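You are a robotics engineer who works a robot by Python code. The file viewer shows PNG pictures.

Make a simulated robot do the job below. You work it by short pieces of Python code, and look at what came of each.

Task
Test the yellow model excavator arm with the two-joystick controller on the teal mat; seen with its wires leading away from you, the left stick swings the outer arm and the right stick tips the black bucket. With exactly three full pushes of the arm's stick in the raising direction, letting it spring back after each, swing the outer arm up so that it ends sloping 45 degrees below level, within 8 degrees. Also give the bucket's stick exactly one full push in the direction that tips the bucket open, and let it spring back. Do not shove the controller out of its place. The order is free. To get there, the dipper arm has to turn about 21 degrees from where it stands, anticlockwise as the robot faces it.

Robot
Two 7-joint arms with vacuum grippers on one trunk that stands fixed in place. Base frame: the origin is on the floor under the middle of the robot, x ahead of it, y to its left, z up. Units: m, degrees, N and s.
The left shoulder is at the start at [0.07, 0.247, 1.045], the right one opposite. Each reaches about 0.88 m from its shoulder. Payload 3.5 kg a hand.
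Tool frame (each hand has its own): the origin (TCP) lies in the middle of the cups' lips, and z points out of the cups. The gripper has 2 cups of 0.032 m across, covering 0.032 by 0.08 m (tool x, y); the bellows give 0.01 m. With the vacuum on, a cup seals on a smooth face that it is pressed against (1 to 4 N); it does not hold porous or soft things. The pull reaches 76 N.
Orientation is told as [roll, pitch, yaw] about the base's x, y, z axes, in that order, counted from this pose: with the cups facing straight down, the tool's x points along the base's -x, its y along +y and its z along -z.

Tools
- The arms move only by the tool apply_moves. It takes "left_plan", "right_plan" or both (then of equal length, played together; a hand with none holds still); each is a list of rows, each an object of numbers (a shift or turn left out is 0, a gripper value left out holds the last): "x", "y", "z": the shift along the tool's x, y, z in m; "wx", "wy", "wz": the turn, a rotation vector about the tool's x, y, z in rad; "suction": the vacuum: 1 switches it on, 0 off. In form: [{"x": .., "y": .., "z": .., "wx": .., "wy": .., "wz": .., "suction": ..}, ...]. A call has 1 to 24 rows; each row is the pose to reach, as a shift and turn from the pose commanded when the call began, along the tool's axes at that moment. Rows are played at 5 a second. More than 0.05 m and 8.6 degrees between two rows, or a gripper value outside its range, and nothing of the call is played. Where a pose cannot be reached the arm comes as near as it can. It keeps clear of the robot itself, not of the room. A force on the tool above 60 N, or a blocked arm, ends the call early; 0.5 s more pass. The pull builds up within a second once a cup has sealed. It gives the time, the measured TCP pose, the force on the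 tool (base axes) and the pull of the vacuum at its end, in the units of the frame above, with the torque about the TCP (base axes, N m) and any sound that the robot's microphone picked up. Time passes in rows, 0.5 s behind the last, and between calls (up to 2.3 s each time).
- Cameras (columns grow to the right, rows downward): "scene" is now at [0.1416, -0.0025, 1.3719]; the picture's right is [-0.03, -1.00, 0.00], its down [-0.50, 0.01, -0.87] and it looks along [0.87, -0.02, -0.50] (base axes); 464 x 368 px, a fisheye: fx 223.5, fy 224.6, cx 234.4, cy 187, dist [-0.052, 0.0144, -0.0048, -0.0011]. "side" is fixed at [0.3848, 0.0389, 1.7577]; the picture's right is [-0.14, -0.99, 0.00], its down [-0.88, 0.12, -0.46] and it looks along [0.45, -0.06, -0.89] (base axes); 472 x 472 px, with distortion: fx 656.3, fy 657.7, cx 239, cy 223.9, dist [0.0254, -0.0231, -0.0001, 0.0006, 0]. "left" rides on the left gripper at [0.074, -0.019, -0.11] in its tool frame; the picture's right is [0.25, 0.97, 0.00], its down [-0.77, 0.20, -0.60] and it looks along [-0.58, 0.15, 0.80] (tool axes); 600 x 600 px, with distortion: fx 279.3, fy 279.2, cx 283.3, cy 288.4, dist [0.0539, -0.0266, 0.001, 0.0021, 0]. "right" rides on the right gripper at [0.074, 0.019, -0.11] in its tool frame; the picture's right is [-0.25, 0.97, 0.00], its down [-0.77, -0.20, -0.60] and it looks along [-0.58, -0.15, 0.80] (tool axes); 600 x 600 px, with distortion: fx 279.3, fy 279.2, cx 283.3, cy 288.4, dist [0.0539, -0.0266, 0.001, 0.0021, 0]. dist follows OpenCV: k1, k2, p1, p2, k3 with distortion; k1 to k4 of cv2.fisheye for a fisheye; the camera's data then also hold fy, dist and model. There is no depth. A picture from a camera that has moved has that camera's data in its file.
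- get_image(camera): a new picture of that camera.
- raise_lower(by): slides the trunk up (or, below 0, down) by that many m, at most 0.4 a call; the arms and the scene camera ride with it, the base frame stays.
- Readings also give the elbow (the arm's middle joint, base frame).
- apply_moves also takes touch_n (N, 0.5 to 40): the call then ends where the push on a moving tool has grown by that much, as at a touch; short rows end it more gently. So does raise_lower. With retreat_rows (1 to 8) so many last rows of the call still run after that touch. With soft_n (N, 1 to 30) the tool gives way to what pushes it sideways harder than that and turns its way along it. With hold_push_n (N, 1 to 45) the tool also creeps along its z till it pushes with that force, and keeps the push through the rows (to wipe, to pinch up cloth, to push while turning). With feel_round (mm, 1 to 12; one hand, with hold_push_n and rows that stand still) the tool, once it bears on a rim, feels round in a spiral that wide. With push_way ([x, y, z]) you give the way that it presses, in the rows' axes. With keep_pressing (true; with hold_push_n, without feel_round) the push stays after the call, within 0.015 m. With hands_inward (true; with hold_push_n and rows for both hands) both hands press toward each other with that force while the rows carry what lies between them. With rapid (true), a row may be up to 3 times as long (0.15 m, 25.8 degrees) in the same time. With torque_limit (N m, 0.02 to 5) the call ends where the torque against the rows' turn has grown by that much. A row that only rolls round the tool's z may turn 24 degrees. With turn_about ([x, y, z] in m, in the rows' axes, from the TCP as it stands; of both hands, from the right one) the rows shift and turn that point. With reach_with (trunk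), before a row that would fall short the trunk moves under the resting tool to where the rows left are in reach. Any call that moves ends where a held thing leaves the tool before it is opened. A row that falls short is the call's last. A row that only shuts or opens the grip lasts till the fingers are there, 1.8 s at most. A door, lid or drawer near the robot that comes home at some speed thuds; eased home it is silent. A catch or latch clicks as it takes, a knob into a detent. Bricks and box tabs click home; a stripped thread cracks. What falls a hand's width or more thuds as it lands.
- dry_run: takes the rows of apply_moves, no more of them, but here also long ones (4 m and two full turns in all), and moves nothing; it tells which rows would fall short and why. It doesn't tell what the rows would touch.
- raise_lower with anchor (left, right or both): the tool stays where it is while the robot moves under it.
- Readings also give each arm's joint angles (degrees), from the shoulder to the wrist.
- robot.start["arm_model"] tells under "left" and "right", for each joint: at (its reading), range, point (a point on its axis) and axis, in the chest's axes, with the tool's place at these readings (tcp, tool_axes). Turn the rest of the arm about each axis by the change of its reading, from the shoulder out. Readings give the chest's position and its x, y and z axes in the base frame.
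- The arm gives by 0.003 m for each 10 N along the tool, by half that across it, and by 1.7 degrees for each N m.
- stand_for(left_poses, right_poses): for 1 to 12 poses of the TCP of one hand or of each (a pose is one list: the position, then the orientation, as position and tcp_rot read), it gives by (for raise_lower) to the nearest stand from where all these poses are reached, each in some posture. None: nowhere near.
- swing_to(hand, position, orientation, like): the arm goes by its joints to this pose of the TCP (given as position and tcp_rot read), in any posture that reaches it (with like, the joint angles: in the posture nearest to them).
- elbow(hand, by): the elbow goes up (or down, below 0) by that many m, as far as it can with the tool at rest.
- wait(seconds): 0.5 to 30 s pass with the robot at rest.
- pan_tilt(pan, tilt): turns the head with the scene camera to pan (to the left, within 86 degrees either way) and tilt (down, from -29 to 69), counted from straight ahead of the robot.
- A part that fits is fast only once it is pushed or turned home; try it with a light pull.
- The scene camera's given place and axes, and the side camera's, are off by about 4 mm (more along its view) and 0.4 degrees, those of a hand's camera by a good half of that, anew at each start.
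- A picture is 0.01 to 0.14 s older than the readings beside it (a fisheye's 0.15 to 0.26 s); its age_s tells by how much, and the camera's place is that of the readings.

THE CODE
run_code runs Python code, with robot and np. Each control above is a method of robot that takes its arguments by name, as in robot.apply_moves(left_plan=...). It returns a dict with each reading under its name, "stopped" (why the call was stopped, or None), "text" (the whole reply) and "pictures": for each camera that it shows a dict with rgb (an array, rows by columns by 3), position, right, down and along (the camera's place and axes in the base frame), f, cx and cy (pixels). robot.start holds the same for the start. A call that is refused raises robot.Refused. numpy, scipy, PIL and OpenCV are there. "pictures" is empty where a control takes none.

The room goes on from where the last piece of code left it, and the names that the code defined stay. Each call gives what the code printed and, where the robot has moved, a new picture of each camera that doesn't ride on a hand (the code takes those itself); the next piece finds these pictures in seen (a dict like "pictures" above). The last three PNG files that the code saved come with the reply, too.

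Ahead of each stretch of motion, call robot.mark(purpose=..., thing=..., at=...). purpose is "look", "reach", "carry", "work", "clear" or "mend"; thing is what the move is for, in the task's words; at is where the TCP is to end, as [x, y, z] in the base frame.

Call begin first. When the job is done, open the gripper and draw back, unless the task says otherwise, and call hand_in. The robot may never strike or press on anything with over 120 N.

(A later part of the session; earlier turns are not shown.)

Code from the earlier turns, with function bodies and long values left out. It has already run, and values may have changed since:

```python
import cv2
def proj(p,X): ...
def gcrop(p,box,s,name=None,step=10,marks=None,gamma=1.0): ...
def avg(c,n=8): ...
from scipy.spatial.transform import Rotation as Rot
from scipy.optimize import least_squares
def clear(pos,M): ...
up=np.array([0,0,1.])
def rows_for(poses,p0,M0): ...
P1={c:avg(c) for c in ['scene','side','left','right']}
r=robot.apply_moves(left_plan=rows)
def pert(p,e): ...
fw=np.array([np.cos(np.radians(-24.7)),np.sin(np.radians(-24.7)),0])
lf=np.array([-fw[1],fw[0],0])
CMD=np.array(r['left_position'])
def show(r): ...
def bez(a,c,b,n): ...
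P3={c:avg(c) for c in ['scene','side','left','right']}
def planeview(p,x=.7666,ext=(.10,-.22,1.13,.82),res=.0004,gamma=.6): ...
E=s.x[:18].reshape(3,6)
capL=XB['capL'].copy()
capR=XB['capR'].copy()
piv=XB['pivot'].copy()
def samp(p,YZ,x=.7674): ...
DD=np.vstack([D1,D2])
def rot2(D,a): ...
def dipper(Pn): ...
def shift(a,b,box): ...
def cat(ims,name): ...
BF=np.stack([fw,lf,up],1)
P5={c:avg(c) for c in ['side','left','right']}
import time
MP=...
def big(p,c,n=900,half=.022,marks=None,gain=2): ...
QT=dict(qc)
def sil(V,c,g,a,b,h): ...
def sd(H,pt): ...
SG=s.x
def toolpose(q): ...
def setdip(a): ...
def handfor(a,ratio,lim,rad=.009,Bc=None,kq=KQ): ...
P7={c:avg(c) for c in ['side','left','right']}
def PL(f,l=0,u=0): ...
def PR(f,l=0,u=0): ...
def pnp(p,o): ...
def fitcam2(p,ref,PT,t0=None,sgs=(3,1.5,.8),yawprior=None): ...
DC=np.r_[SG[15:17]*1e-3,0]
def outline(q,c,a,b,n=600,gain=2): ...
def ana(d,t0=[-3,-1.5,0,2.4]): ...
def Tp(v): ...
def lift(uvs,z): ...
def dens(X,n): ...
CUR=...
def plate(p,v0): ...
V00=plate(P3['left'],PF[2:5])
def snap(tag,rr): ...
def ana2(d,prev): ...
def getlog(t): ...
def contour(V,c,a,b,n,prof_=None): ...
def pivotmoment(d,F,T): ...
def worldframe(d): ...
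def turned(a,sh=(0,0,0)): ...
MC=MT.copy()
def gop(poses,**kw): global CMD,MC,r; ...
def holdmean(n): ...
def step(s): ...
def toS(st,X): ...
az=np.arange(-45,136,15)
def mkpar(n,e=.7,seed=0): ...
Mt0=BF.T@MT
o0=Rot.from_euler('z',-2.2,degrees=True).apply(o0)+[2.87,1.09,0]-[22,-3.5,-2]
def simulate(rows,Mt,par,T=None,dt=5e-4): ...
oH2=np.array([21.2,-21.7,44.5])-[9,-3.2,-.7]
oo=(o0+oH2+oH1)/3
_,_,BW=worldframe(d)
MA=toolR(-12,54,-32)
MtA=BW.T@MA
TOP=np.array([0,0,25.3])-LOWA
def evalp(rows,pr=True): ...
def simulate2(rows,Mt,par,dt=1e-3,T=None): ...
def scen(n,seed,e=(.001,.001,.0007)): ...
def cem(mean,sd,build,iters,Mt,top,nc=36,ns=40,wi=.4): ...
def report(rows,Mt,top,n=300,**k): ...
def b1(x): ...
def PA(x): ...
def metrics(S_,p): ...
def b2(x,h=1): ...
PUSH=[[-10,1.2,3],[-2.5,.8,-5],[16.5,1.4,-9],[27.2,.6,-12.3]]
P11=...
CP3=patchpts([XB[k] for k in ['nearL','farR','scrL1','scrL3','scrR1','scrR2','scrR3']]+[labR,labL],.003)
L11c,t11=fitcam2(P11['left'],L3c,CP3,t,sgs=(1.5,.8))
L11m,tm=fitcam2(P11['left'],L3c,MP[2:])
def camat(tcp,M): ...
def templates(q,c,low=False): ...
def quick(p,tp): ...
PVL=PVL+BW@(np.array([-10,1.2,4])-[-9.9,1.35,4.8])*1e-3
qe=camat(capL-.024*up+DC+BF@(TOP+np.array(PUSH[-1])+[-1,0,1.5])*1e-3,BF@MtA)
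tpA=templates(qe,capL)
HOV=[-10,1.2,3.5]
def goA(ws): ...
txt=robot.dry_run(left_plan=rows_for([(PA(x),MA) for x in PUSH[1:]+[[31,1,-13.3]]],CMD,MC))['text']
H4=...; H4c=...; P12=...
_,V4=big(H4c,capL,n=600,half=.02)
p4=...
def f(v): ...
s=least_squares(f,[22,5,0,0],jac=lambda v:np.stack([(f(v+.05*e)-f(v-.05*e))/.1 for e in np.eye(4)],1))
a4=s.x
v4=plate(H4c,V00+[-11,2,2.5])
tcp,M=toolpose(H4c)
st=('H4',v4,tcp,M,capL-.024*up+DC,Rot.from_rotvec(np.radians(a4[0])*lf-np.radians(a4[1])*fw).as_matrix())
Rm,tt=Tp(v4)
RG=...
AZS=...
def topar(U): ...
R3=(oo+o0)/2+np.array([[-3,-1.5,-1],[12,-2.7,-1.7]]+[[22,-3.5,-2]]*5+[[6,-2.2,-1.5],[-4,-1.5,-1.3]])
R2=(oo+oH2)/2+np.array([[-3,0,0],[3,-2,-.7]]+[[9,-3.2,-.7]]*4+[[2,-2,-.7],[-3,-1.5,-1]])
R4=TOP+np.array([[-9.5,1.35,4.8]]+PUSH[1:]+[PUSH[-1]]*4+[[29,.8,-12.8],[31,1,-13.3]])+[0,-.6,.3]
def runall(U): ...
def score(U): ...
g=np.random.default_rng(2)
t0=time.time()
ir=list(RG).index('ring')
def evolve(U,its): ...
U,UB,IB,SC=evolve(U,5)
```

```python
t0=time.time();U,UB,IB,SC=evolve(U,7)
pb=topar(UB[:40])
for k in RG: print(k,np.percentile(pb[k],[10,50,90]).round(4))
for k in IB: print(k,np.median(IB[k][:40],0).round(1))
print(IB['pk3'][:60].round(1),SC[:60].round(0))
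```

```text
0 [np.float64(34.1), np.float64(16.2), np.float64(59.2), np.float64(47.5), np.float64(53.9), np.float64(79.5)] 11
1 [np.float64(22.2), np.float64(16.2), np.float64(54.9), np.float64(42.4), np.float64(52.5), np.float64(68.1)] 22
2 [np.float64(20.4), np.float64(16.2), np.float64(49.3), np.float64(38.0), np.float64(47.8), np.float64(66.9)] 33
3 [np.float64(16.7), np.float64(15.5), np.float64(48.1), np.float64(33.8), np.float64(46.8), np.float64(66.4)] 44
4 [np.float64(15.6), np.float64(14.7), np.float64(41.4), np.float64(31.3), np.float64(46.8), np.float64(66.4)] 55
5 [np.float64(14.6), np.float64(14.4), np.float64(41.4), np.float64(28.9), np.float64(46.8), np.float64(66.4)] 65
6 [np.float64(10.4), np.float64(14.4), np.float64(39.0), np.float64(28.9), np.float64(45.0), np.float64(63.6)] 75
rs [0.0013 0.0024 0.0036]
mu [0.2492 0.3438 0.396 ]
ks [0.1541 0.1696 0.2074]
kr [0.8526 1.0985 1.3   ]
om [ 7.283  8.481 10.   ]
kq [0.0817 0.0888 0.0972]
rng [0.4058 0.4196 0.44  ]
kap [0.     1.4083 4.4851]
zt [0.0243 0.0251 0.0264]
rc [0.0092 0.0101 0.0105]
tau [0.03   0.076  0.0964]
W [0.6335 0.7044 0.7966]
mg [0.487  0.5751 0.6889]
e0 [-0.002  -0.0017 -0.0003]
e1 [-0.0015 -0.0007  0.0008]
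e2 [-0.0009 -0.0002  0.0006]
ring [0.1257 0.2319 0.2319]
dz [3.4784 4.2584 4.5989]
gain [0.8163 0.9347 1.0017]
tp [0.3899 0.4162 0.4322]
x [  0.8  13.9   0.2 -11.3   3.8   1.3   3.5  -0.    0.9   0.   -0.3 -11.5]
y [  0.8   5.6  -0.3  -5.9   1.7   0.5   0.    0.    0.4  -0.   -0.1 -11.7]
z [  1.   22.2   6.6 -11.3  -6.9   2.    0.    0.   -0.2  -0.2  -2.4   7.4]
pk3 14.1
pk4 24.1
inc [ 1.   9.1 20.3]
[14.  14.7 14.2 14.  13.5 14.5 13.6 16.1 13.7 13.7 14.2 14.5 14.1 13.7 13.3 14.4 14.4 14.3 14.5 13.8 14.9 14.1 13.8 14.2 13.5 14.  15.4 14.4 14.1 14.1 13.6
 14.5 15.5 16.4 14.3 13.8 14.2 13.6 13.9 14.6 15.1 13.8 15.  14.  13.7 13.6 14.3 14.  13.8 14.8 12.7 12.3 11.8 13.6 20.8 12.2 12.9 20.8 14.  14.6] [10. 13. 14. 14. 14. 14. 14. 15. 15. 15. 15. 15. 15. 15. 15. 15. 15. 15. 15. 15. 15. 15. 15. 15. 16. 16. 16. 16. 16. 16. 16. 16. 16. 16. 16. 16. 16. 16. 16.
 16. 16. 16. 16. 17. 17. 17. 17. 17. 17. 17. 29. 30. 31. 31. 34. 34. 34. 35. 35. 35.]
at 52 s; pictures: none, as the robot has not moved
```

```python
UP=UB[:50].copy()
def scen(n,seed,e=(.0008,.0009,.0006)):
    g=np.random.default_rng(seed);X=UP[g.integers(0,len(UP),n)];dd=g.normal(0,.05,X.shape);dd[:,ir]=0;X=np.clip(X+dd,0,1);X[g.random(n)<.2,ir]=.1
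    p=topar(X);p['err']=p['err']+g.normal(0,1,(n,3))*e;return p
def metrics(S_,p):
    a=S_[:,:,1]/np.degrees(p['rng']);srt=np.sort(a,0)
    return dict(pk=srt[-8],sl=np.linalg.norm(S_[:,:,6:8],axis=2).max(0),it=np.maximum(S_[:,:,1]-p['dz'],0).sum(0)*.02*p['gain'],mn=S_[:,:,1].min(0),F=-S_[:,:,10].min(0),b=np.abs(S_[:,:,2]).max(0),top=srt[-1],dmax=S_[:,:,11].max(0))
_m=metrics
def b3(x): return np.array([[x[0],x[1],3],x[2:5],x[5:8],x[8:11],[3,x[1],4],[x[0],x[1],3]])
def metrics(S_,p):
    m=_m(S_,p);m['sl']=m['sl']+.15*m['b']+.4*np.maximum(m['dmax']-6,0);return m
t0=time.time()
mC,sC=cem([-7,0, 6,0,-6.5, 20,0,-11.5, 23,0,-12],[2,1.5, 3,1.5,1.2, 2.5,1.5,1, 2,1.5,1],b3,12,MtA,TOP,wi=.35,ns=50)
metrics=_m;SB=report(b3(mC),MtA,TOP);print(np.median(SB[15:65:3],1).round(1),time.time()-t0)
p=scen(200,7)
for rows in ([[-8,0,3],[-7,0,0],[-8,0,-2],[-9,0,-3.5]],[[-8,0,3],[-5,0,0],[-6,0,-2.5],[-7,0,-4.5]],[[-8,0,3],[-5,0,0],[-6,0,-2.5],[-8,0,-4.0]],[[-8,0,3],[-4,0,0],[-5,0,-3],[-6,0,-5]],[[-8,0,3],[-5,0,0],[-5,0,-3],[-5,0,-5]]):
    S_=simulate2(np.repeat((TOP+np.array(rows,float))[None],200,0),MtA,p,T=2.2);print(rows,'final',np.percentile(S_[-1,:,1],[2,10,50,90,98]).round(1),'min',np.percentile(S_[:,:,1].min(0),[1,10]).round(1),'max',np.percentile(S_[:,:,1].max(0),[98]).round(1),'b',np.median(S_[-1,:,2]).round(1),'d',np.percentile(S_[-1,:,11],[5,50]).round(1))
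```

```text
[[-8.3, 1.4, 3.0], [9.0, -0.1, -5.9], [27.0, 2.3, -13.3], [26.4, -3.0, -15.4], [3.0, 1.4, 4.0], [-8.3, 1.4, 3.0]]
   {'pk': [0.86, 0.94, 1.01, 1.02, 1.03], 'sl': [0.0, 0.0, 0.0, 0.0, 0.0], 'it': [5.1, 5.59, 6.48, 7.36, 7.83], 'mn': [-0.66, -0.04, -0.0, 0.0, 0.0], 'F': [3.96, 4.76, 7.61, 10.82, 12.75], 'b': [1.65, 2.1, 5.09, 7.2, 8.04], 'top': [0.99, 1.01, 1.02, 1.03, 1.04], 'dmax': [2.02, 3.41, 5.64, 8.12, 10.09]}
[[  0.3   0.    0.    0.    0.    0.    0.    0.    0.    0.    0.    0. ]
 [  0.4   1.7   0.   -0.6  -0.2   1.6   0.    0.    0.4  -0.3  -2.1  -3. ]
 [  0.4   4.6   0.6  -4.2  -1.    3.2   0.    0.    0.4  -0.2  -3.2  -2.2]
 [  0.5   7.7   1.7  -9.7  -2.    4.2   0.    0.    0.2   0.6  -4.6  -0.7]
 [  0.5  14.    2.5 -11.4  -2.5   5.4   0.    0.    0.    0.6  -6.3  -1. ]
 [  0.6  21.    3.3 -11.4  -3.1   5.9   0.    0.   -0.5  -0.3  -7.3  -1.2]
 [  0.7  24.2   3.6 -11.4  -4.6   5.5   0.    0.   -0.8  -0.7  -7.1   0.7]
 [  0.7  24.5   3.7 -11.4  -6.9   5.1   0.    0.   -0.9  -0.8  -6.5   2.7]
 [  0.8  24.3   3.7 -11.3  -9.6   4.1   0.    0.   -1.1  -0.8  -5.9   3.2]
 [  0.8  22.    4.  -11.3 -11.3   2.8   0.    0.   -1.   -0.4  -4.6   3.3]
 [  0.9  12.2   3.4 -10.9 -10.9   1.6   0.    0.    0.    0.   -0.8   4.6]
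 [  1.    1.6   0.6  -8.9  -8.6   0.1   0.    0.    0.    0.    0.    0. ]
 [  1.    0.    0.   -5.4  -4.8   0.    0.    0.    0.    0.    0.    0. ]
 [  1.1  -0.   -0.   -1.6  -1.    0.    0.    0.    0.    0.    0.    0. ]
 [  1.1  -0.   -0.    1.4   1.8  -0.    0.    0.    0.    0.    0.    0. ]
 [  1.2   0.    0.    3.2   3.3  -0.    0.    0.    0.    0.    0.    0. ]
 [  1.3   0.    0.    3.7   3.6  -0.    0.    0.    0.    0.    0.    0. ]] 57.01307940483093
[[-8, 0, 3], [-7, 0, 0], [-8, 0, -2], [-9, 0, -3.5]] final [-7.6 -5.7  0.   0.3  1.1] min [-8.4 -5.9] max [1.3] b 0.0 d [-11.4  -3.1]
[[-8, 0, 3], [-5, 0, 0], [-6, 0, -2.5], [-7, 0, -4.5]] final [-11.2  -9.9  -6.9   1.1   2.3] min [-11.6 -10.3] max [2.5] b 0.1 d [-11.9  -7.1]
[[-8, 0, 3], [-5, 0, 0], [-6, 0, -2.5], [-8, 0, -4.0]] final [-10.6  -9.7  -6.    0.6   1.3] min [-11.   -9.8] max [1.7] b 0.0 d [-12.2  -7.3]
[[-8, 0, 3], [-4, 0, 0], [-5, 0, -3], [-6, 0, -5]] final [-12.8 -11.5  -8.7  -3.2   2.7] min [-13.3 -11.6] max [3.6] b 0.0 d [-11.5  -5.5]
[[-8, 0, 3], [-5, 0, 0], [-5, 0, -3], [-5, 0, -5]] final [-11.1 -10.   -7.5   1.3   3.7] min [-11.6 -10.2] max [4.3] b 0.2 d [-10.9  -5.9]
at 52 s; pictures: none, as the robot has not moved
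```

```python
for P_ in ([[-8,.5,3],[9,0,-6],[25,.3,-13.3],[26.5,-1.5,-15],[3,.5,4],[-8,.5,3]],[[-8,.5,3],[9.5,0,-6],[26,0,-13.8],[27.5,-1.5,-15.5],[3,.5,4],[-8,.5,3]],[[-8,.5,3],[9.5,0,-6],[26.5,1,-13.6],[27,-2,-15.5],[3,.5,4],[-8,.5,3]]): _=report(P_,MtA,TOP)
def bl(x): return np.array([[-10.2,-.3,3],[x[0],x[1],1],x[2:5],x[5:8]])
mean=np.array([-5,0,-5.5,0,-3,-7,0,-6.]);sdv=np.array([2,2.5,2,2,1,2,2,1.2]);g=np.random.default_rng(4)
for it in range(8):
    X=mean+g.normal(0,1,(36,8))*sdv;p0=scen(50,it);p={k:np.concatenate([v]*36) for k,v in p0.items()}
    S_=simulate2(np.repeat(np.array([TOP+bl(x) for x in X]),50,0),MtA,p,T=1.5)
    c=(np.abs(S_[-1,:,1]+10.5)+2*np.maximum(-S_[:,:,1].min(0)-13,0)+.15*np.abs(S_[-1,:,2])+np.linalg.norm(S_[-1,:,6:8],axis=1)+.5*np.maximum(-S_[-1,:,11]-10,0)).reshape(36,50).mean(1)
    e=np.argsort(c)[:8];mean=X[e].mean(0);sdv=.55*sdv+.45*X[e].std(0)
LOW=bl(mean);p=scen(300,7);S_=simulate2(np.repeat((TOP+LOW)[None],300,0),MtA,p,T=2.2)
print(LOW.round(1),'final',np.percentile(S_[-1,:,1],[2,10,50,90,98]).round(1),'min',np.percentile(S_[:,:,1].min(0),[1,10]).round(1),'max',np.percentile(S_[:,:,1].max(0),[98]).round(1),'b',np.median(S_[-1,:,2]).round(1),'d',np.percentile(S_[-1,:,11],[5,50]).round(1))
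AA=np.arange(-5,40,.25);refS=pert(P3['side'],E[0]);Dq=DD[::4];tS=samp(refS,Dq+piv[1:])
MAP=np.array([proj(refS,np.c_[np.full(len(Dq),.7674),rot2(Dq,a)+piv[1:]]) for a in AA]).astype(np.float32)
def fastdip(p):
    a=p['rgb'].astype(np.float32);v=cv2.remap(a[...,0]-a[...,2],MAP[...,0],MAP[...,1],cv2.INTER_LINEAR).clip(0,90);return float(AA[((v-tS)**2).mean(1).argmin()])
t0=time.time();print([fastdip(p['side']) for p in(P3,P5,P7,P11,P12)],fastdip(seen['side']),time.time()-t0)
```

```text
[[-8.0, 0.5, 3.0], [9.0, 0.0, -6.0], [25.0, 0.3, -13.3], [26.5, -1.5, -15.0], [3.0, 0.5, 4.0], [-8.0, 0.5, 3.0]]
   {'pk': [0.82, 0.88, 0.98, 1.01, 1.02], 'sl': [0.0, 0.0, 0.0, 0.0, 0.0], 'it': [4.6, 5.1, 5.95, 6.83, 7.33], 'mn': [-0.57, -0.04, -0.0, 0.0, 0.0], 'F': [4.16, 4.98, 8.42, 11.72, 14.12], 'b': [2.09, 2.79, 6.02, 7.88, 8.4], 'top': [0.94, 1.0, 1.02, 1.03, 1.04], 'dmax': [1.79, 3.5, 5.7, 7.83, 9.9]}
[[-8.0, 0.5, 3.0], [9.5, 0.0, -6.0], [26.0, 0.0, -13.8], [27.5, -1.5, -15.5], [3.0, 0.5, 4.0], [-8.0, 0.5, 3.0]]
   {'pk': [0.86, 0.93, 1.0, 1.02, 1.02], 'sl': [0.0, 0.0, 0.0, 0.0, 0.0], 'it': [4.94, 5.42, 6.22, 7.04, 7.48], 'mn': [-1.96, -0.05, -0.0, 0.0, 0.0], 'F': [4.05, 4.89, 8.35, 11.65, 14.14], 'b': [2.71, 3.42, 6.68, 8.28, 8.96], 'top': [0.98, 1.01, 1.02, 1.03, 1.04], 'dmax': [2.49, 3.88, 5.81, 8.1, 10.52]}
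[[-8.0, 0.5, 3.0], [9.5, 0.0, -6.0], [26.5, 1.0, -13.6], [27.0, -2.0, -15.5], [3.0, 0.5, 4.0], [-8.0, 0.5, 3.0]]
   {'pk': [0.87, 0.94, 1.0, 1.02, 1.03], 'sl': [0.0, 0.0, 0.0, 0.0, 0.0], 'it': [5.05, 5.56, 6.36, 7.27, 7.76], 'mn': [-1.11, -0.04, -0.0, 0.0, 0.0], 'F': [3.87, 4.66, 7.97, 11.48, 13.83], 'b': [2.02, 2.71, 5.97, 7.89, 8.53], 'top': [1.0, 1.01, 1.02, 1.03, 1.04], 'dmax': [2.23, 3.72, 5.59, 8.1, 10.12]}
[[-10.2  -0.3   3. ]
 [ -4.8   1.2   1. ]
 [ -1.5   1.2  -2.2]
 [ -3.6  -0.1  -5.6]] final [-12.8 -12.  -10.4  -8.5  -7.2] min [-13.4 -12.3] max [0.1] b -1.9 d [-5.7 -3.8]
[0.0, 1.25, 10.25, 10.25, 28.25] 28.25 0.00703120231628418
at 52 s; pictures: none, as the robot has not moved
```

```python
PVL=PVL+BW@np.array([0,.5,0])*1e-3
HOV=[-8,.5,3]
robot.mark(purpose='mend',thing="the arm's stick: part push back, as the outer arm rose too far",at=[float(v) for v in PA(HOV)])
r1=goA([[-4.8,1,1],[-2,1,-2.3],[-3.6,0,-5.6]])
TR=[(r1['clock'],fastdip(robot.get_image(camera='side')['pictures']['side']))]
H5=robot.get_image(camera='left')['pictures']['left'];nh=0
for i in range(14):
    w=robot.wait(seconds=.5);TR.append((w['clock'],fastdip(robot.get_image(camera='side')['pictures']['side'])))
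    j=max(0,len(TR)-3);rate=(TR[j][1]-TR[-1][1])/(TR[-1][0]-TR[j][0])
    if rate<.8: break
    left=(TR[-1][1]-8.3)/rate-.45
    if left<.9: nh=int(max(0,round(left/.2)));break
r2=goA([[-3.6,0,-5.6]]*nh+[[-5,.3,1],HOV]);print(TR,nh);show(r2)
P13={c:avg(c) for c in ['side','left','right']};print(dipper(P13))
H5c,t=fitcam2(H5,L11c,CP3,t11);print(t,(toolpose(H5c)[0]-(capL-.024*up+DC))@BF*1e3-TOP)
L13c,t13=fitcam2(P13['left'],L11c,CP3,t11);print(t13,(toolpose(L13c)[0]-(capL-.024*up+DC))@BF*1e3-TOP)
_,tm=fitcam2(P13['left'],L11m,MP[2:]);print('controller from start',tm-t13)
cat([outline(H5c,capL,-10,-2),outline(L13c,capL,0,0)],'a.png')
```

```text
[(52.7, 25.0), (53.8, 13.0)] 0
t 54.9 pos [0.8391, 0.0273, 0.8246] err mm [0.4 0.5 2.6] [-35.9, -43.4, 34.6] F [-0.7, -0.2, 0.3] [0.0, -0.01, 0.02] stop None []
{'right': 4.9, 'side': 5.0}
[-9.5256  4.087  -1.1683 -2.4395] [-2.8985  0.1127 -5.023 ]
[-9.1778  4.7411 -0.5962 -2.3202] [-6.7679  0.4682  2.6294]
controller from start [10.6633 -4.1831  0.0783  2.4952]
at 55 s; pictures: scene, side, a.png
```

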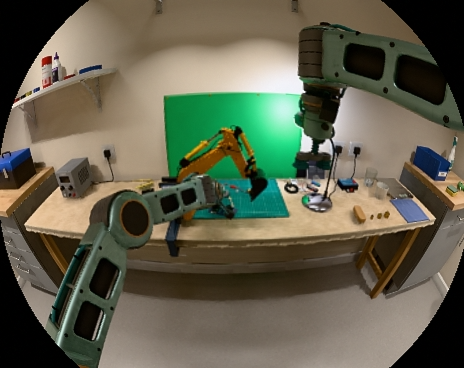

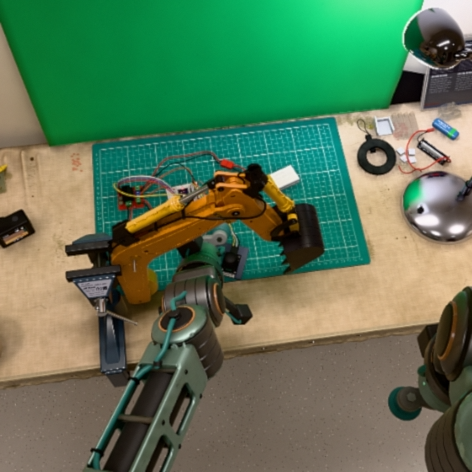

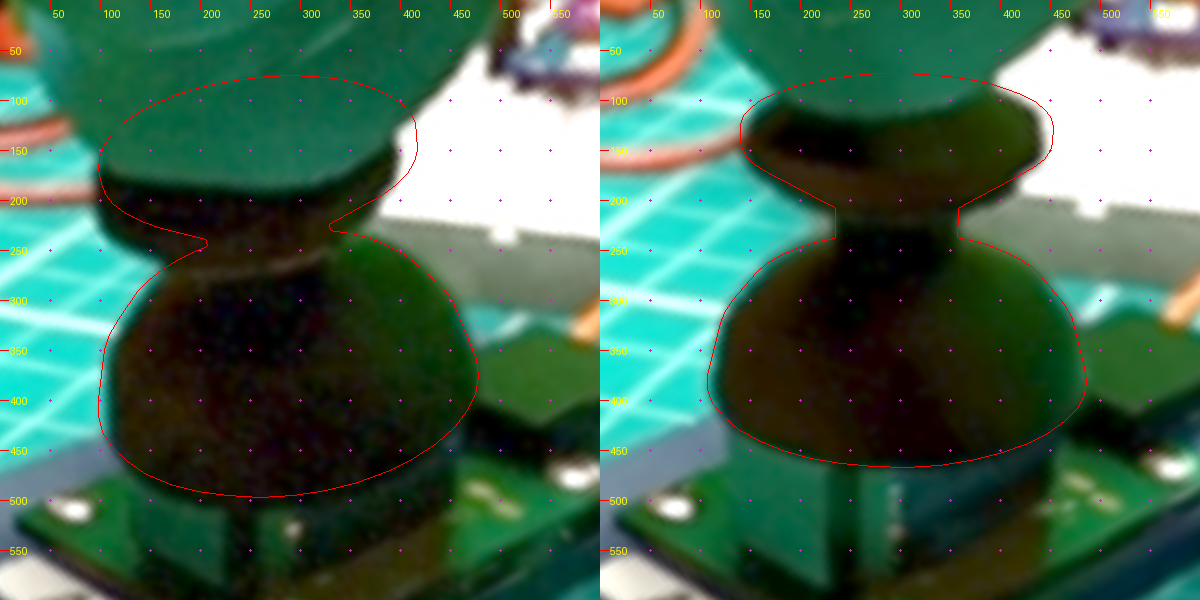

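```python
PVL=PVL+BW@np.array([-.4,0,0])*1e-3
setdip(5);Q=[[9.5,0,-6],[26.5,.8,-13.6],[27.2,-1.8,-15.5],[3,.5,4],HOV]
txt=robot.dry_run(left_plan=rows_for([(PA(x),MA) for x in Q],CMD,MC))['text'];cl=[clear(PA(x),MA) for x in Q[1:3]];print(txt,cl)
if 'every row' in txt and min(min(c.values()) for c in cl)>.008:
    robot.mark(purpose='work',thing="the arm's stick: second full push in the raising direction, and let it spring back",at=[float(v) for v in PA(HOV)])
    show(goA(Q))
    P14={c:avg(c) for c in ['side','left','right']};print(dipper(P14))
    L14c,t14=fitcam2(P14['left'],L11c,CP3,t11);print(t14,(toolpose(L14c)[0]-(capL-.024*up+DC))@BF*1e3-TOP,plate(L14c,V00+[3,3,0])-V00)
    _,tm=fitcam2(P14['left'],L11m,MP[2:]);print('controller from start',tm-t14)
    cat([outline(H5c,capL,-14,-5),outline(L14c,capL,0,0)],'a.png')
```

```text
every row is in reach [{'boom': 0.017, 'boomface': 0.042, 'dipper': 0.047, 'bucket': 0.025, 'vice': 0.035, 'table': 0.018}, {'boom': 0.02, 'boomface': 0.045, 'dipper': 0.046, 'bucket': 0.024, 'vice': 0.038, 'table': 0.016}]
t 56.4 pos [0.8382, 0.0291, 0.8232] err mm [-0.1  2.1  1.2] [-35.8, -43.4, 34.6] F [-1.3, -0.3, -0.3] [0.03, 0.0, 0.03] stop None ['heard: thud']
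{'right': 10.0, 'side': 10.4}
[-11.5983   3.8983  -0.036   -2.2834] [-7.6495  1.6888  1.6307] [2.1399 3.3292 0.3432]
controller from start [10.8002 -4.01   -0.0918  2.422 ]
at 56 s; pictures: scene, side, a.png
```

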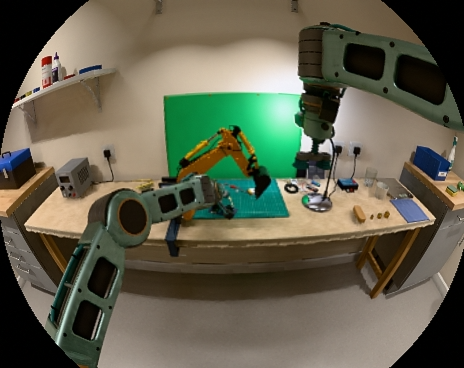

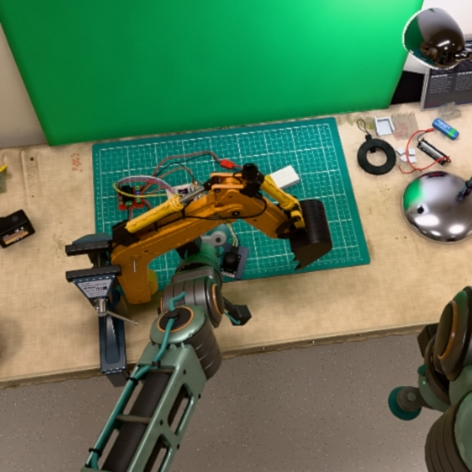

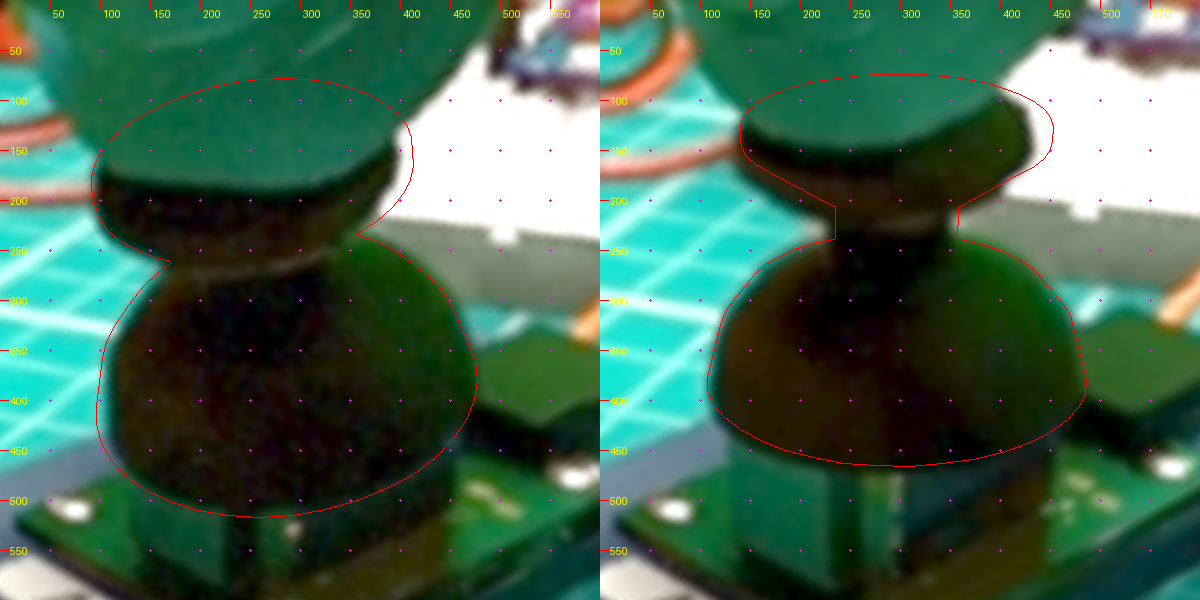

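```python
print(r['text'].split('\n')[-4:])
for nm,bx in [('vice',(60,230,120,290)),('boom',(120,215,170,255)),('lamp',(400,170,470,240)),('board',(112,175,150,212))]: print(nm,shift(P1['side'],P14['side'],bx))
p=scen(2500,11,e=(.0014,.0014,.0011));p['tau']=np.random.default_rng(0).uniform(.03,.12,2500)
S_=simulate2(np.repeat((TOP+np.array([[-7,.5,2.8]]+Q,float))[None],2500,0),MtA,p,T=1.6);pk=S_[:,:,1].max(0)/np.degrees(p['rng']);pk3=np.sort(S_[:,:,1],0)[-5]/np.degrees(p['rng'])
ry=S_[66:74,:,4].max(0)
for nm,gain,sat in [('linear .93',.93,99),('linear 1.1',1.1,99),('saturating',1.0,18)]:
    inc=(np.clip(S_[:,:,1],None,sat)-p['dz']).clip(0).sum(0)*.02*gain
    for lab,k in (('inc',np.abs(inc-5.25)<.35),('inc+plate',(np.abs(inc-5.25)<.35)&(ry>2.3))):
        print(nm,lab,np.percentile(inc,[10,50,90]).round(1),k.sum(),'peak',np.percentile(pk[k],[1,10,50]).round(2),'for 0.1 s',np.percentile(pk3[k],[1,10,50]).round(2))
df=np.abs(P14['side']['rgb'].astype(int)-P1['side']['rgb']).clip(0,60)*4
cat([P14['side']['rgb'],df.astype(np.uint8)],'a.png')
```

```text
['chest position: [-0.0006, 0.0003, 0.9436]', 'chest axes: [[1.0, -0.0002, -0.0004], [0.0002, 1.0, 0.0002], [0.0004, -0.0002, 1.0]]', 'head pan, tilt: [-1.6, 30.0]', 'heard: thud']
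vice [0.0019 0.0001]
boom [-0.2767 -0.0306]
lamp [-0.0177  0.0101]
board [ 0.0906 -0.3349]
linear .93 inc [4.5 6.2 7.2] 353 peak [0.83 0.93 1.  ] for 0.1 s [0.79 0.87 0.97]
linear .93 inc+plate [4.5 6.2 7.2] 142 peak [0.85 0.93 1.  ] for 0.1 s [0.81 0.88 0.96]
linear 1.1 inc [5.3 7.3 8.6] 151 peak [0.74 0.82 0.9 ] for 0.1 s [0.72 0.78 0.85]
linear 1.1 inc+plate [5.3 7.3 8.6] 28 peak [0.76 0.82 0.88] for 0.1 s [0.74 0.79 0.84]
saturating inc [4.4 5.3 6. ] 1146 peak [0.86 1.   1.01] for 0.1 s [0.82 0.94 1.01]
saturating inc+plate [4.4 5.3 6. ] 749 peak [0.9  1.   1.02] for 0.1 s [0.85 0.96 1.01]
at 56 s; pictures: a.png
```

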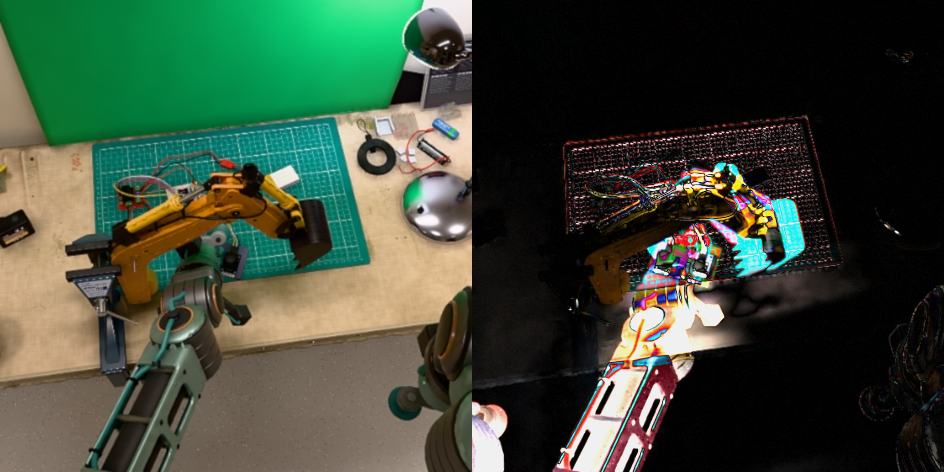

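```python
def rep2(P_):
    p=scen(300,99);S_=simulate2(np.repeat((TOP+np.array(P_,float))[None],300,0),MtA,p);m=metrics(S_,p)
    m['sat']=(np.clip(S_[:,:,1],None,18)-p['dz']).clip(0).sum(0)*.02
    print(P_,'\n  ',{k:np.percentile(m[k],[2,10,50,90]).round(2).tolist() for k in('pk','sl','it','sat','mn','F','dmax')})
for e in ([25,-2,-15],[23.5,-2,-15],[24,-3,-15.5],[25,-3,-16],[24,-1,-14.5]):
    rep2([HOV,[9.5,0,-6],[24,0,-13.3],e,e,[14,0,-6],[-2,.5,5],[-15,1,7]])
```

```text
[[-8, 0.5, 3], [9.5, 0, -6], [24, 0, -13.3], [25, -2, -15], [25, -2, -15], [14, 0, -6], [-2, 0.5, 5], [-15, 1, 7]] 
   {'pk': [0.98, 1.01, 1.02, 1.03], 'sl': [0.0, 0.0, 0.0, 0.0], 'it': [8.87, 9.74, 11.03, 12.62], 'sat': [7.97, 8.44, 9.12, 10.15], 'mn': [-4.72, -2.05, -0.0, -0.0], 'F': [4.58, 5.69, 8.98, 12.27], 'dmax': [1.19, 2.8, 5.31, 9.15]}
[[-8, 0.5, 3], [9.5, 0, -6], [24, 0, -13.3], [23.5, -2, -15], [23.5, -2, -15], [14, 0, -6], [-2, 0.5, 5], [-15, 1, 7]] 
   {'pk': [0.88, 1.0, 1.01, 1.03], 'sl': [0.0, 0.0, 0.0, 0.0], 'it': [8.53, 9.57, 11.09, 12.69], 'sat': [7.86, 8.51, 9.25, 10.32], 'mn': [-1.0, -0.02, -0.0, 0.0], 'F': [5.64, 6.88, 9.77, 12.78], 'dmax': [0.38, 1.42, 4.4, 7.43]}
[[-8, 0.5, 3], [9.5, 0, -6], [24, 0, -13.3], [24, -3, -15.5], [24, -3, -15.5], [14, 0, -6], [-2, 0.5, 5], [-15, 1, 7]] 
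   {'pk': [0.9, 1.0, 1.02, 1.03], 'sl': [0.0, 0.0, 0.0, 0.0], 'it': [8.75, 9.62, 11.14, 12.69], 'sat': [7.93, 8.51, 9.26, 10.29], 'mn': [-2.04, -0.03, -0.0, 0.0], 'F': [6.41, 7.44, 10.31, 13.18], 'dmax': [0.23, 1.54, 4.5, 7.9]}
[[-8, 0.5, 3], [9.5, 0, -6], [24, 0, -13.3], [25, -3, -16], [25, -3, -16], [14, 0, -6], [-2, 0.5, 5], [-15, 1, 7]] 
   {'pk': [0.98, 1.01, 1.02, 1.03], 'sl': [0.0, 0.0, 0.0, 0.0], 'it': [9.05, 9.83, 11.24, 12.82], 'sat': [8.01, 8.56, 9.26, 10.21], 'mn': [-2.95, -0.54, -0.0, -0.0], 'F': [6.28, 7.43, 10.31, 13.43], 'dmax': [0.47, 1.94, 4.82, 8.86]}
[[-8, 0.5, 3], [9.5, 0, -6], [24, 0, -13.3], [24, -1, -14.5], [24, -1, -14.5], [14, 0, -6], [-2, 0.5, 5], [-15, 1, 7]] 
   {'pk': [0.93, 1.0, 1.02, 1.03], 'sl': [0.0, 0.0, 0.0, 0.0], 'it': [8.75, 9.65, 11.06, 12.67], 'sat': [8.06, 8.52, 9.19, 10.26], 'mn': [-2.3, -0.28, -0.0, 0.0], 'F': [4.56, 5.35, 8.89, 12.25], 'dmax': [0.71, 2.05, 4.69, 8.44]}
at 56 s; pictures: none, as the robot has not moved
```

```python
e=[25.3,-2,-15];Q3=[[9.5,0,-6],[24,0,-13.3],e,e,[20,-1,-10.5],[6,0,-.5],[-10,.5,8]];rep2([HOV]+Q3)
robot.mark(purpose='work',thing="the arm's stick: third full push in the raising direction, and let it spring back",at=[float(v) for v in PA(Q3[-1])])
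show(goA(Q3))
P15={c:avg(c) for c in ['side','left','right']};print(dipper(P15))
L15c,t15=fitcam2(P15['left'],L11c,CP3,t11);_,tm=fitcam2(P15['left'],L11m,MP[2:]);print('controller from start',tm-t15)
cat([outline(L15c,capL,0,0),outline(L15c,capR,0,0)],'a.png')
im=planeview(pert(P15['right'],E[2]));c0=np.array([(.10-piv[1])/.0004,(1.13-piv[2])/.0004]);cv2.line(im,tuple(c0.astype(int)),tuple((c0+260).astype(int)),(255,0,0),1)
im0=planeview(pert(P3['right'],E[2]));cv2.line(im0,tuple(c0.astype(int)),tuple((c0+368*np.array([np.cos(np.radians(66)),np.sin(np.radians(66))])).astype(int)),(255,0,0),1)
cat([im0,im],'b.png')
```

```text
[[-8, 0.5, 3], [9.5, 0, -6], [24, 0, -13.3], [25.3, -2, -15], [25.3, -2, -15], [20, -1, -10.5], [6, 0, -0.5], [-10, 0.5, 8]] 
   {'pk': [1.0, 1.01, 1.02, 1.03], 'sl': [0.0, 0.0, 0.0, 0.0], 'it': [9.98, 11.2, 12.65, 14.28], 'sat': [8.98, 9.58, 10.34, 11.41], 'mn': [-4.8, -2.44, -0.0, -0.0], 'F': [4.55, 5.45, 8.92, 12.21], 'dmax': [1.46, 2.96, 5.36, 8.93]}
t 58.4 pos [0.837, 0.0281, 0.8273] err mm [0.5 0.4 0.3] [-36.0, -43.6, 34.5] F [-0.3, 0.4, 0.9] [0.02, 0.0, -0.01] stop None ['heard: thud']
{'right': 20.3, 'side': 20.5}
controller from start [10.6547 -4.2631  0.1017  2.4873]
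at 58 s; pictures: scene, side, a.png, b.png
```

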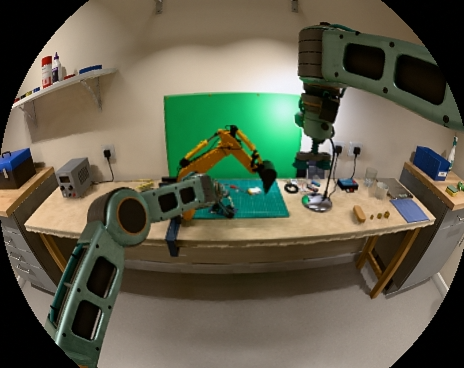

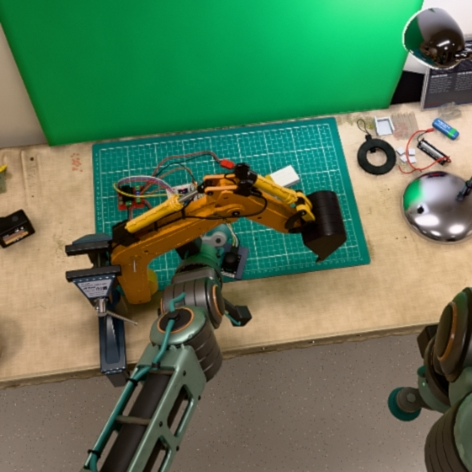

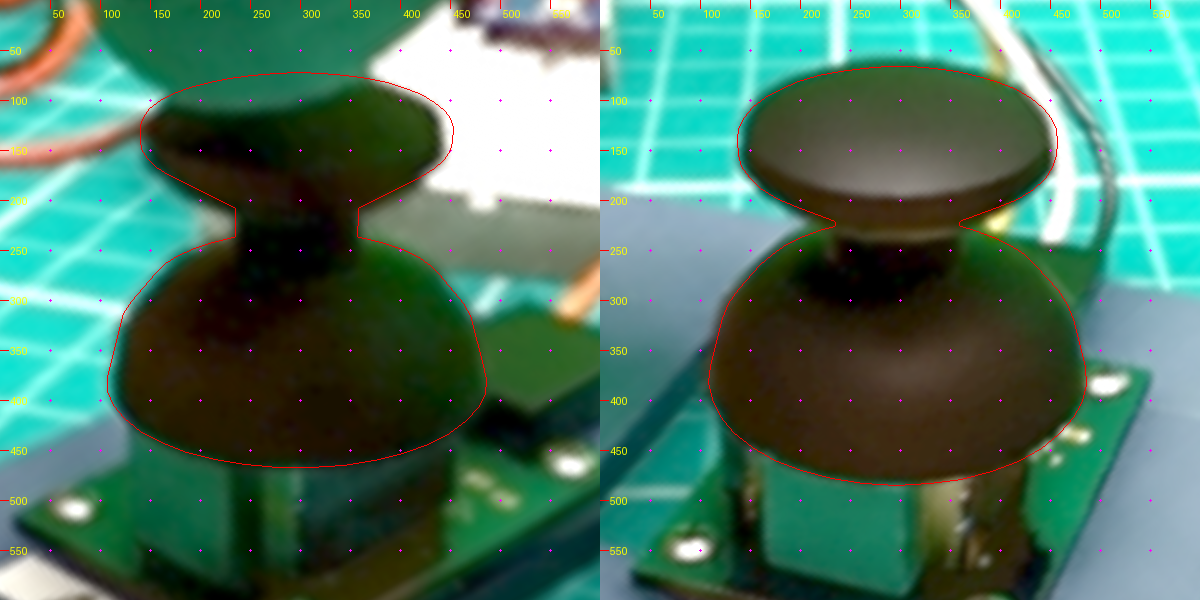

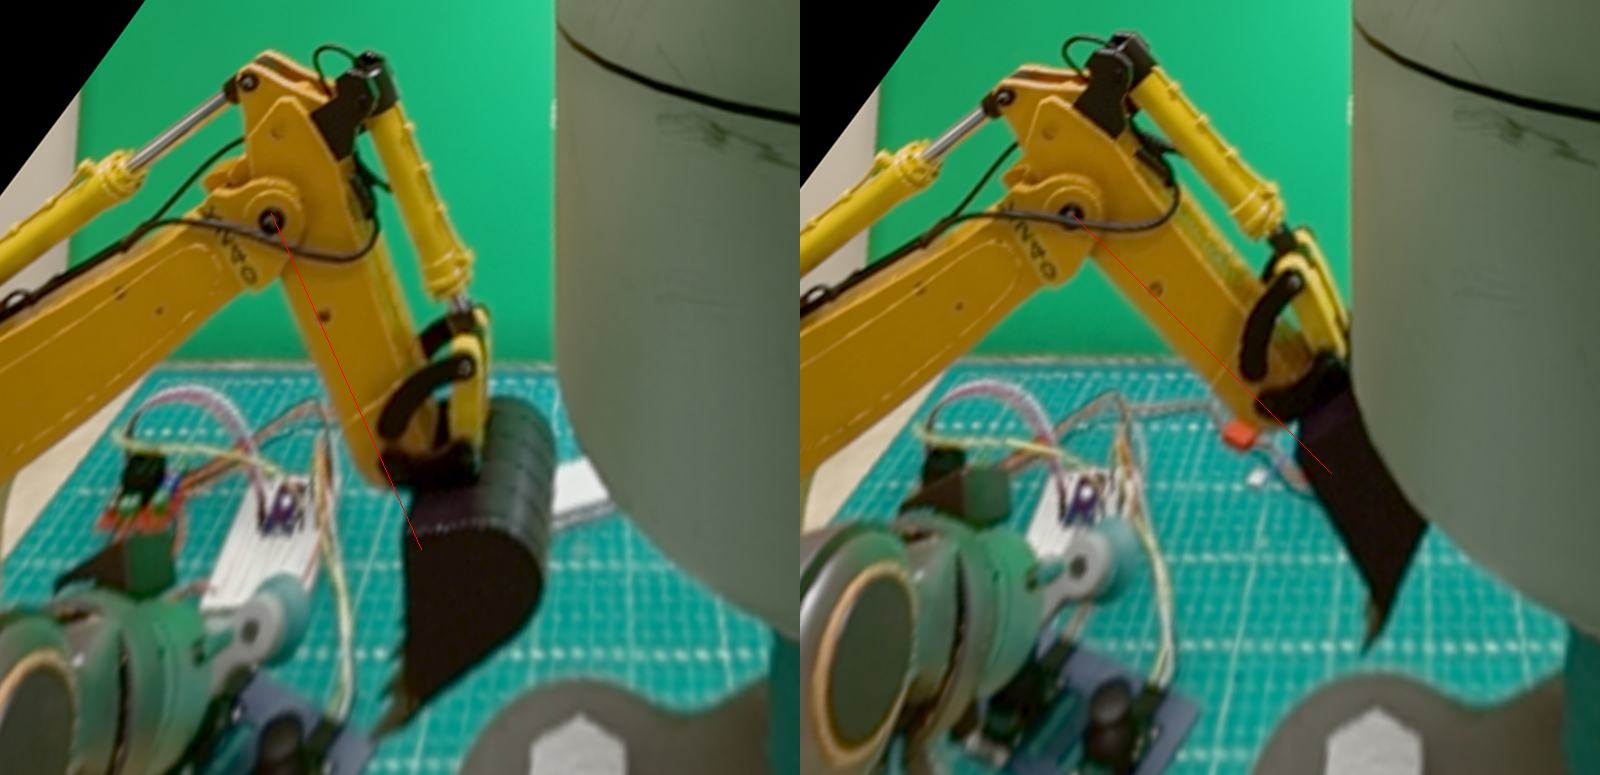

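```python
setdip(20.4);end=np.array([.62,.11,.97]);ps=[(p,MA) for p in bez(CMD,np.array([.70,.05,.875]),end,10)]
txt=robot.dry_run(left_plan=rows_for(ps,CMD,MC))['text'];cl=[min(clear(*p).values()) for p in ps];print(txt,cl)
if 'every row' in txt and min(cl)>.015:
    robot.mark(purpose='clear',thing='the two-joystick controller',at=[float(v) for v in end])
    show(gop(ps))
    P16={c:avg(c) for c in ['side','left','right']};print(dipper(P16),r['left_pull'],r['right_pull'])
    cat([gcrop(p['side'],(150,150,370,310),4,gamma=.7,step=20) for p in(P1,P16)],'a.png')
```

```text
every row is in reach [0.03, 0.029, 0.03, 0.03, 0.049, 0.07, 0.077, 0.091, 0.103, 0.108]
t 60.7 pos [0.6186, 0.1137, 0.972] err mm [-1.4  3.7  2. ] [-35.9, -43.4, 34.6] F [-0.1, 0.0, -0.4] [0.03, 0.01, 0.01] stop None []
{'right': 19.8, 'side': 20.4} 0.1 0.1
at 61 s; pictures: scene, side, a.png
```

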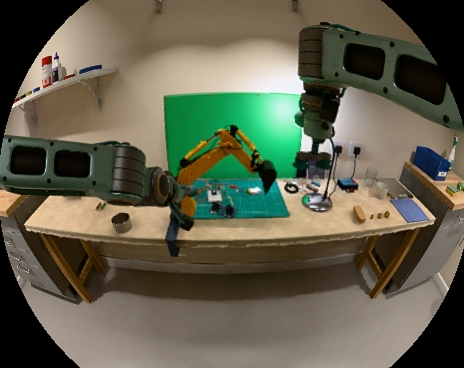

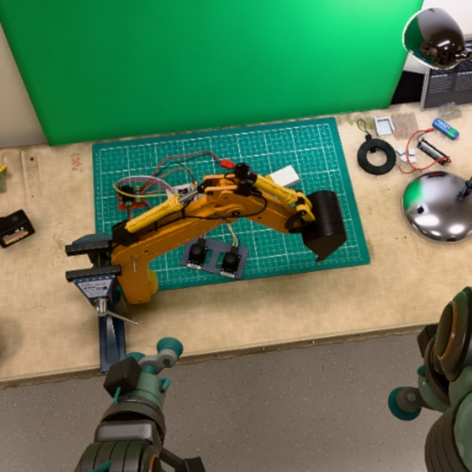

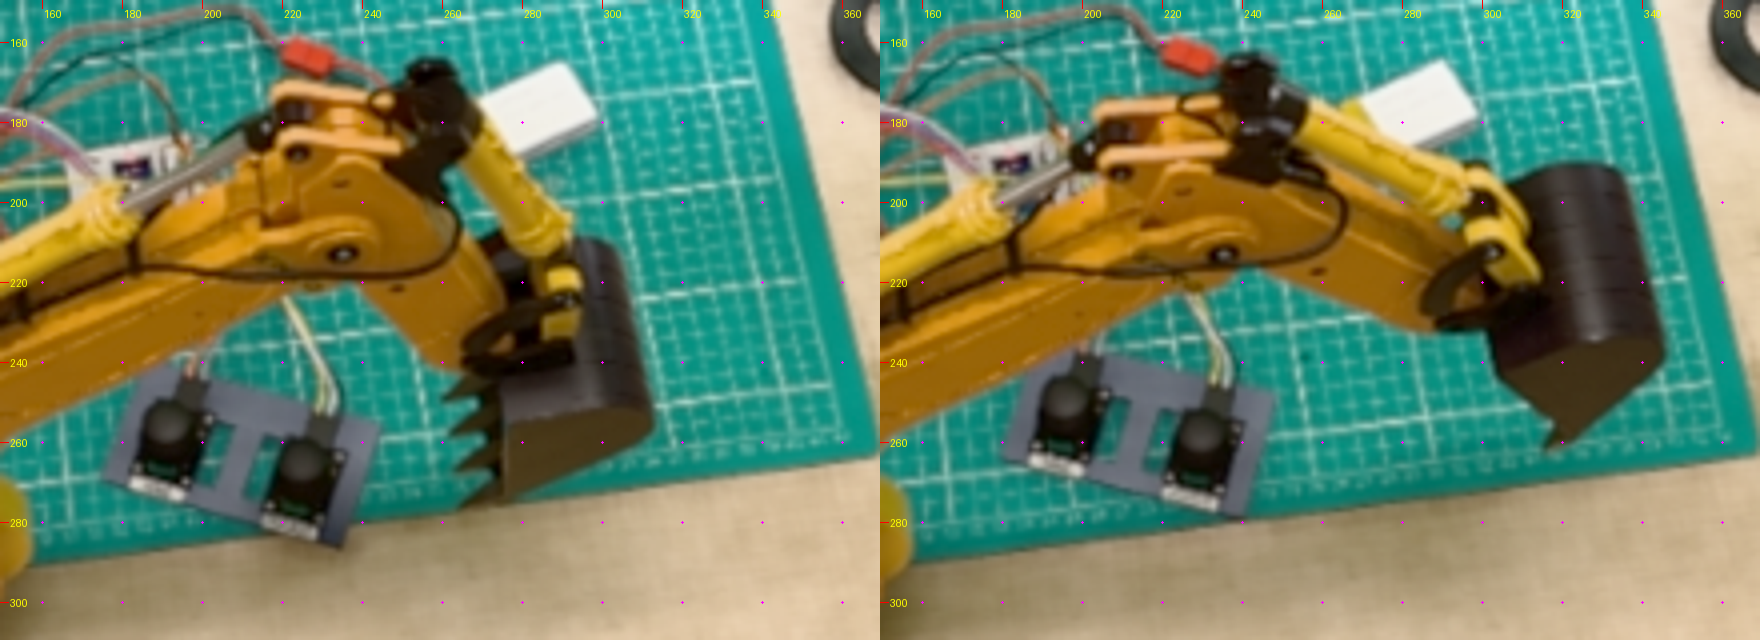

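Request:
hand_in()

```text
Handed in.
```

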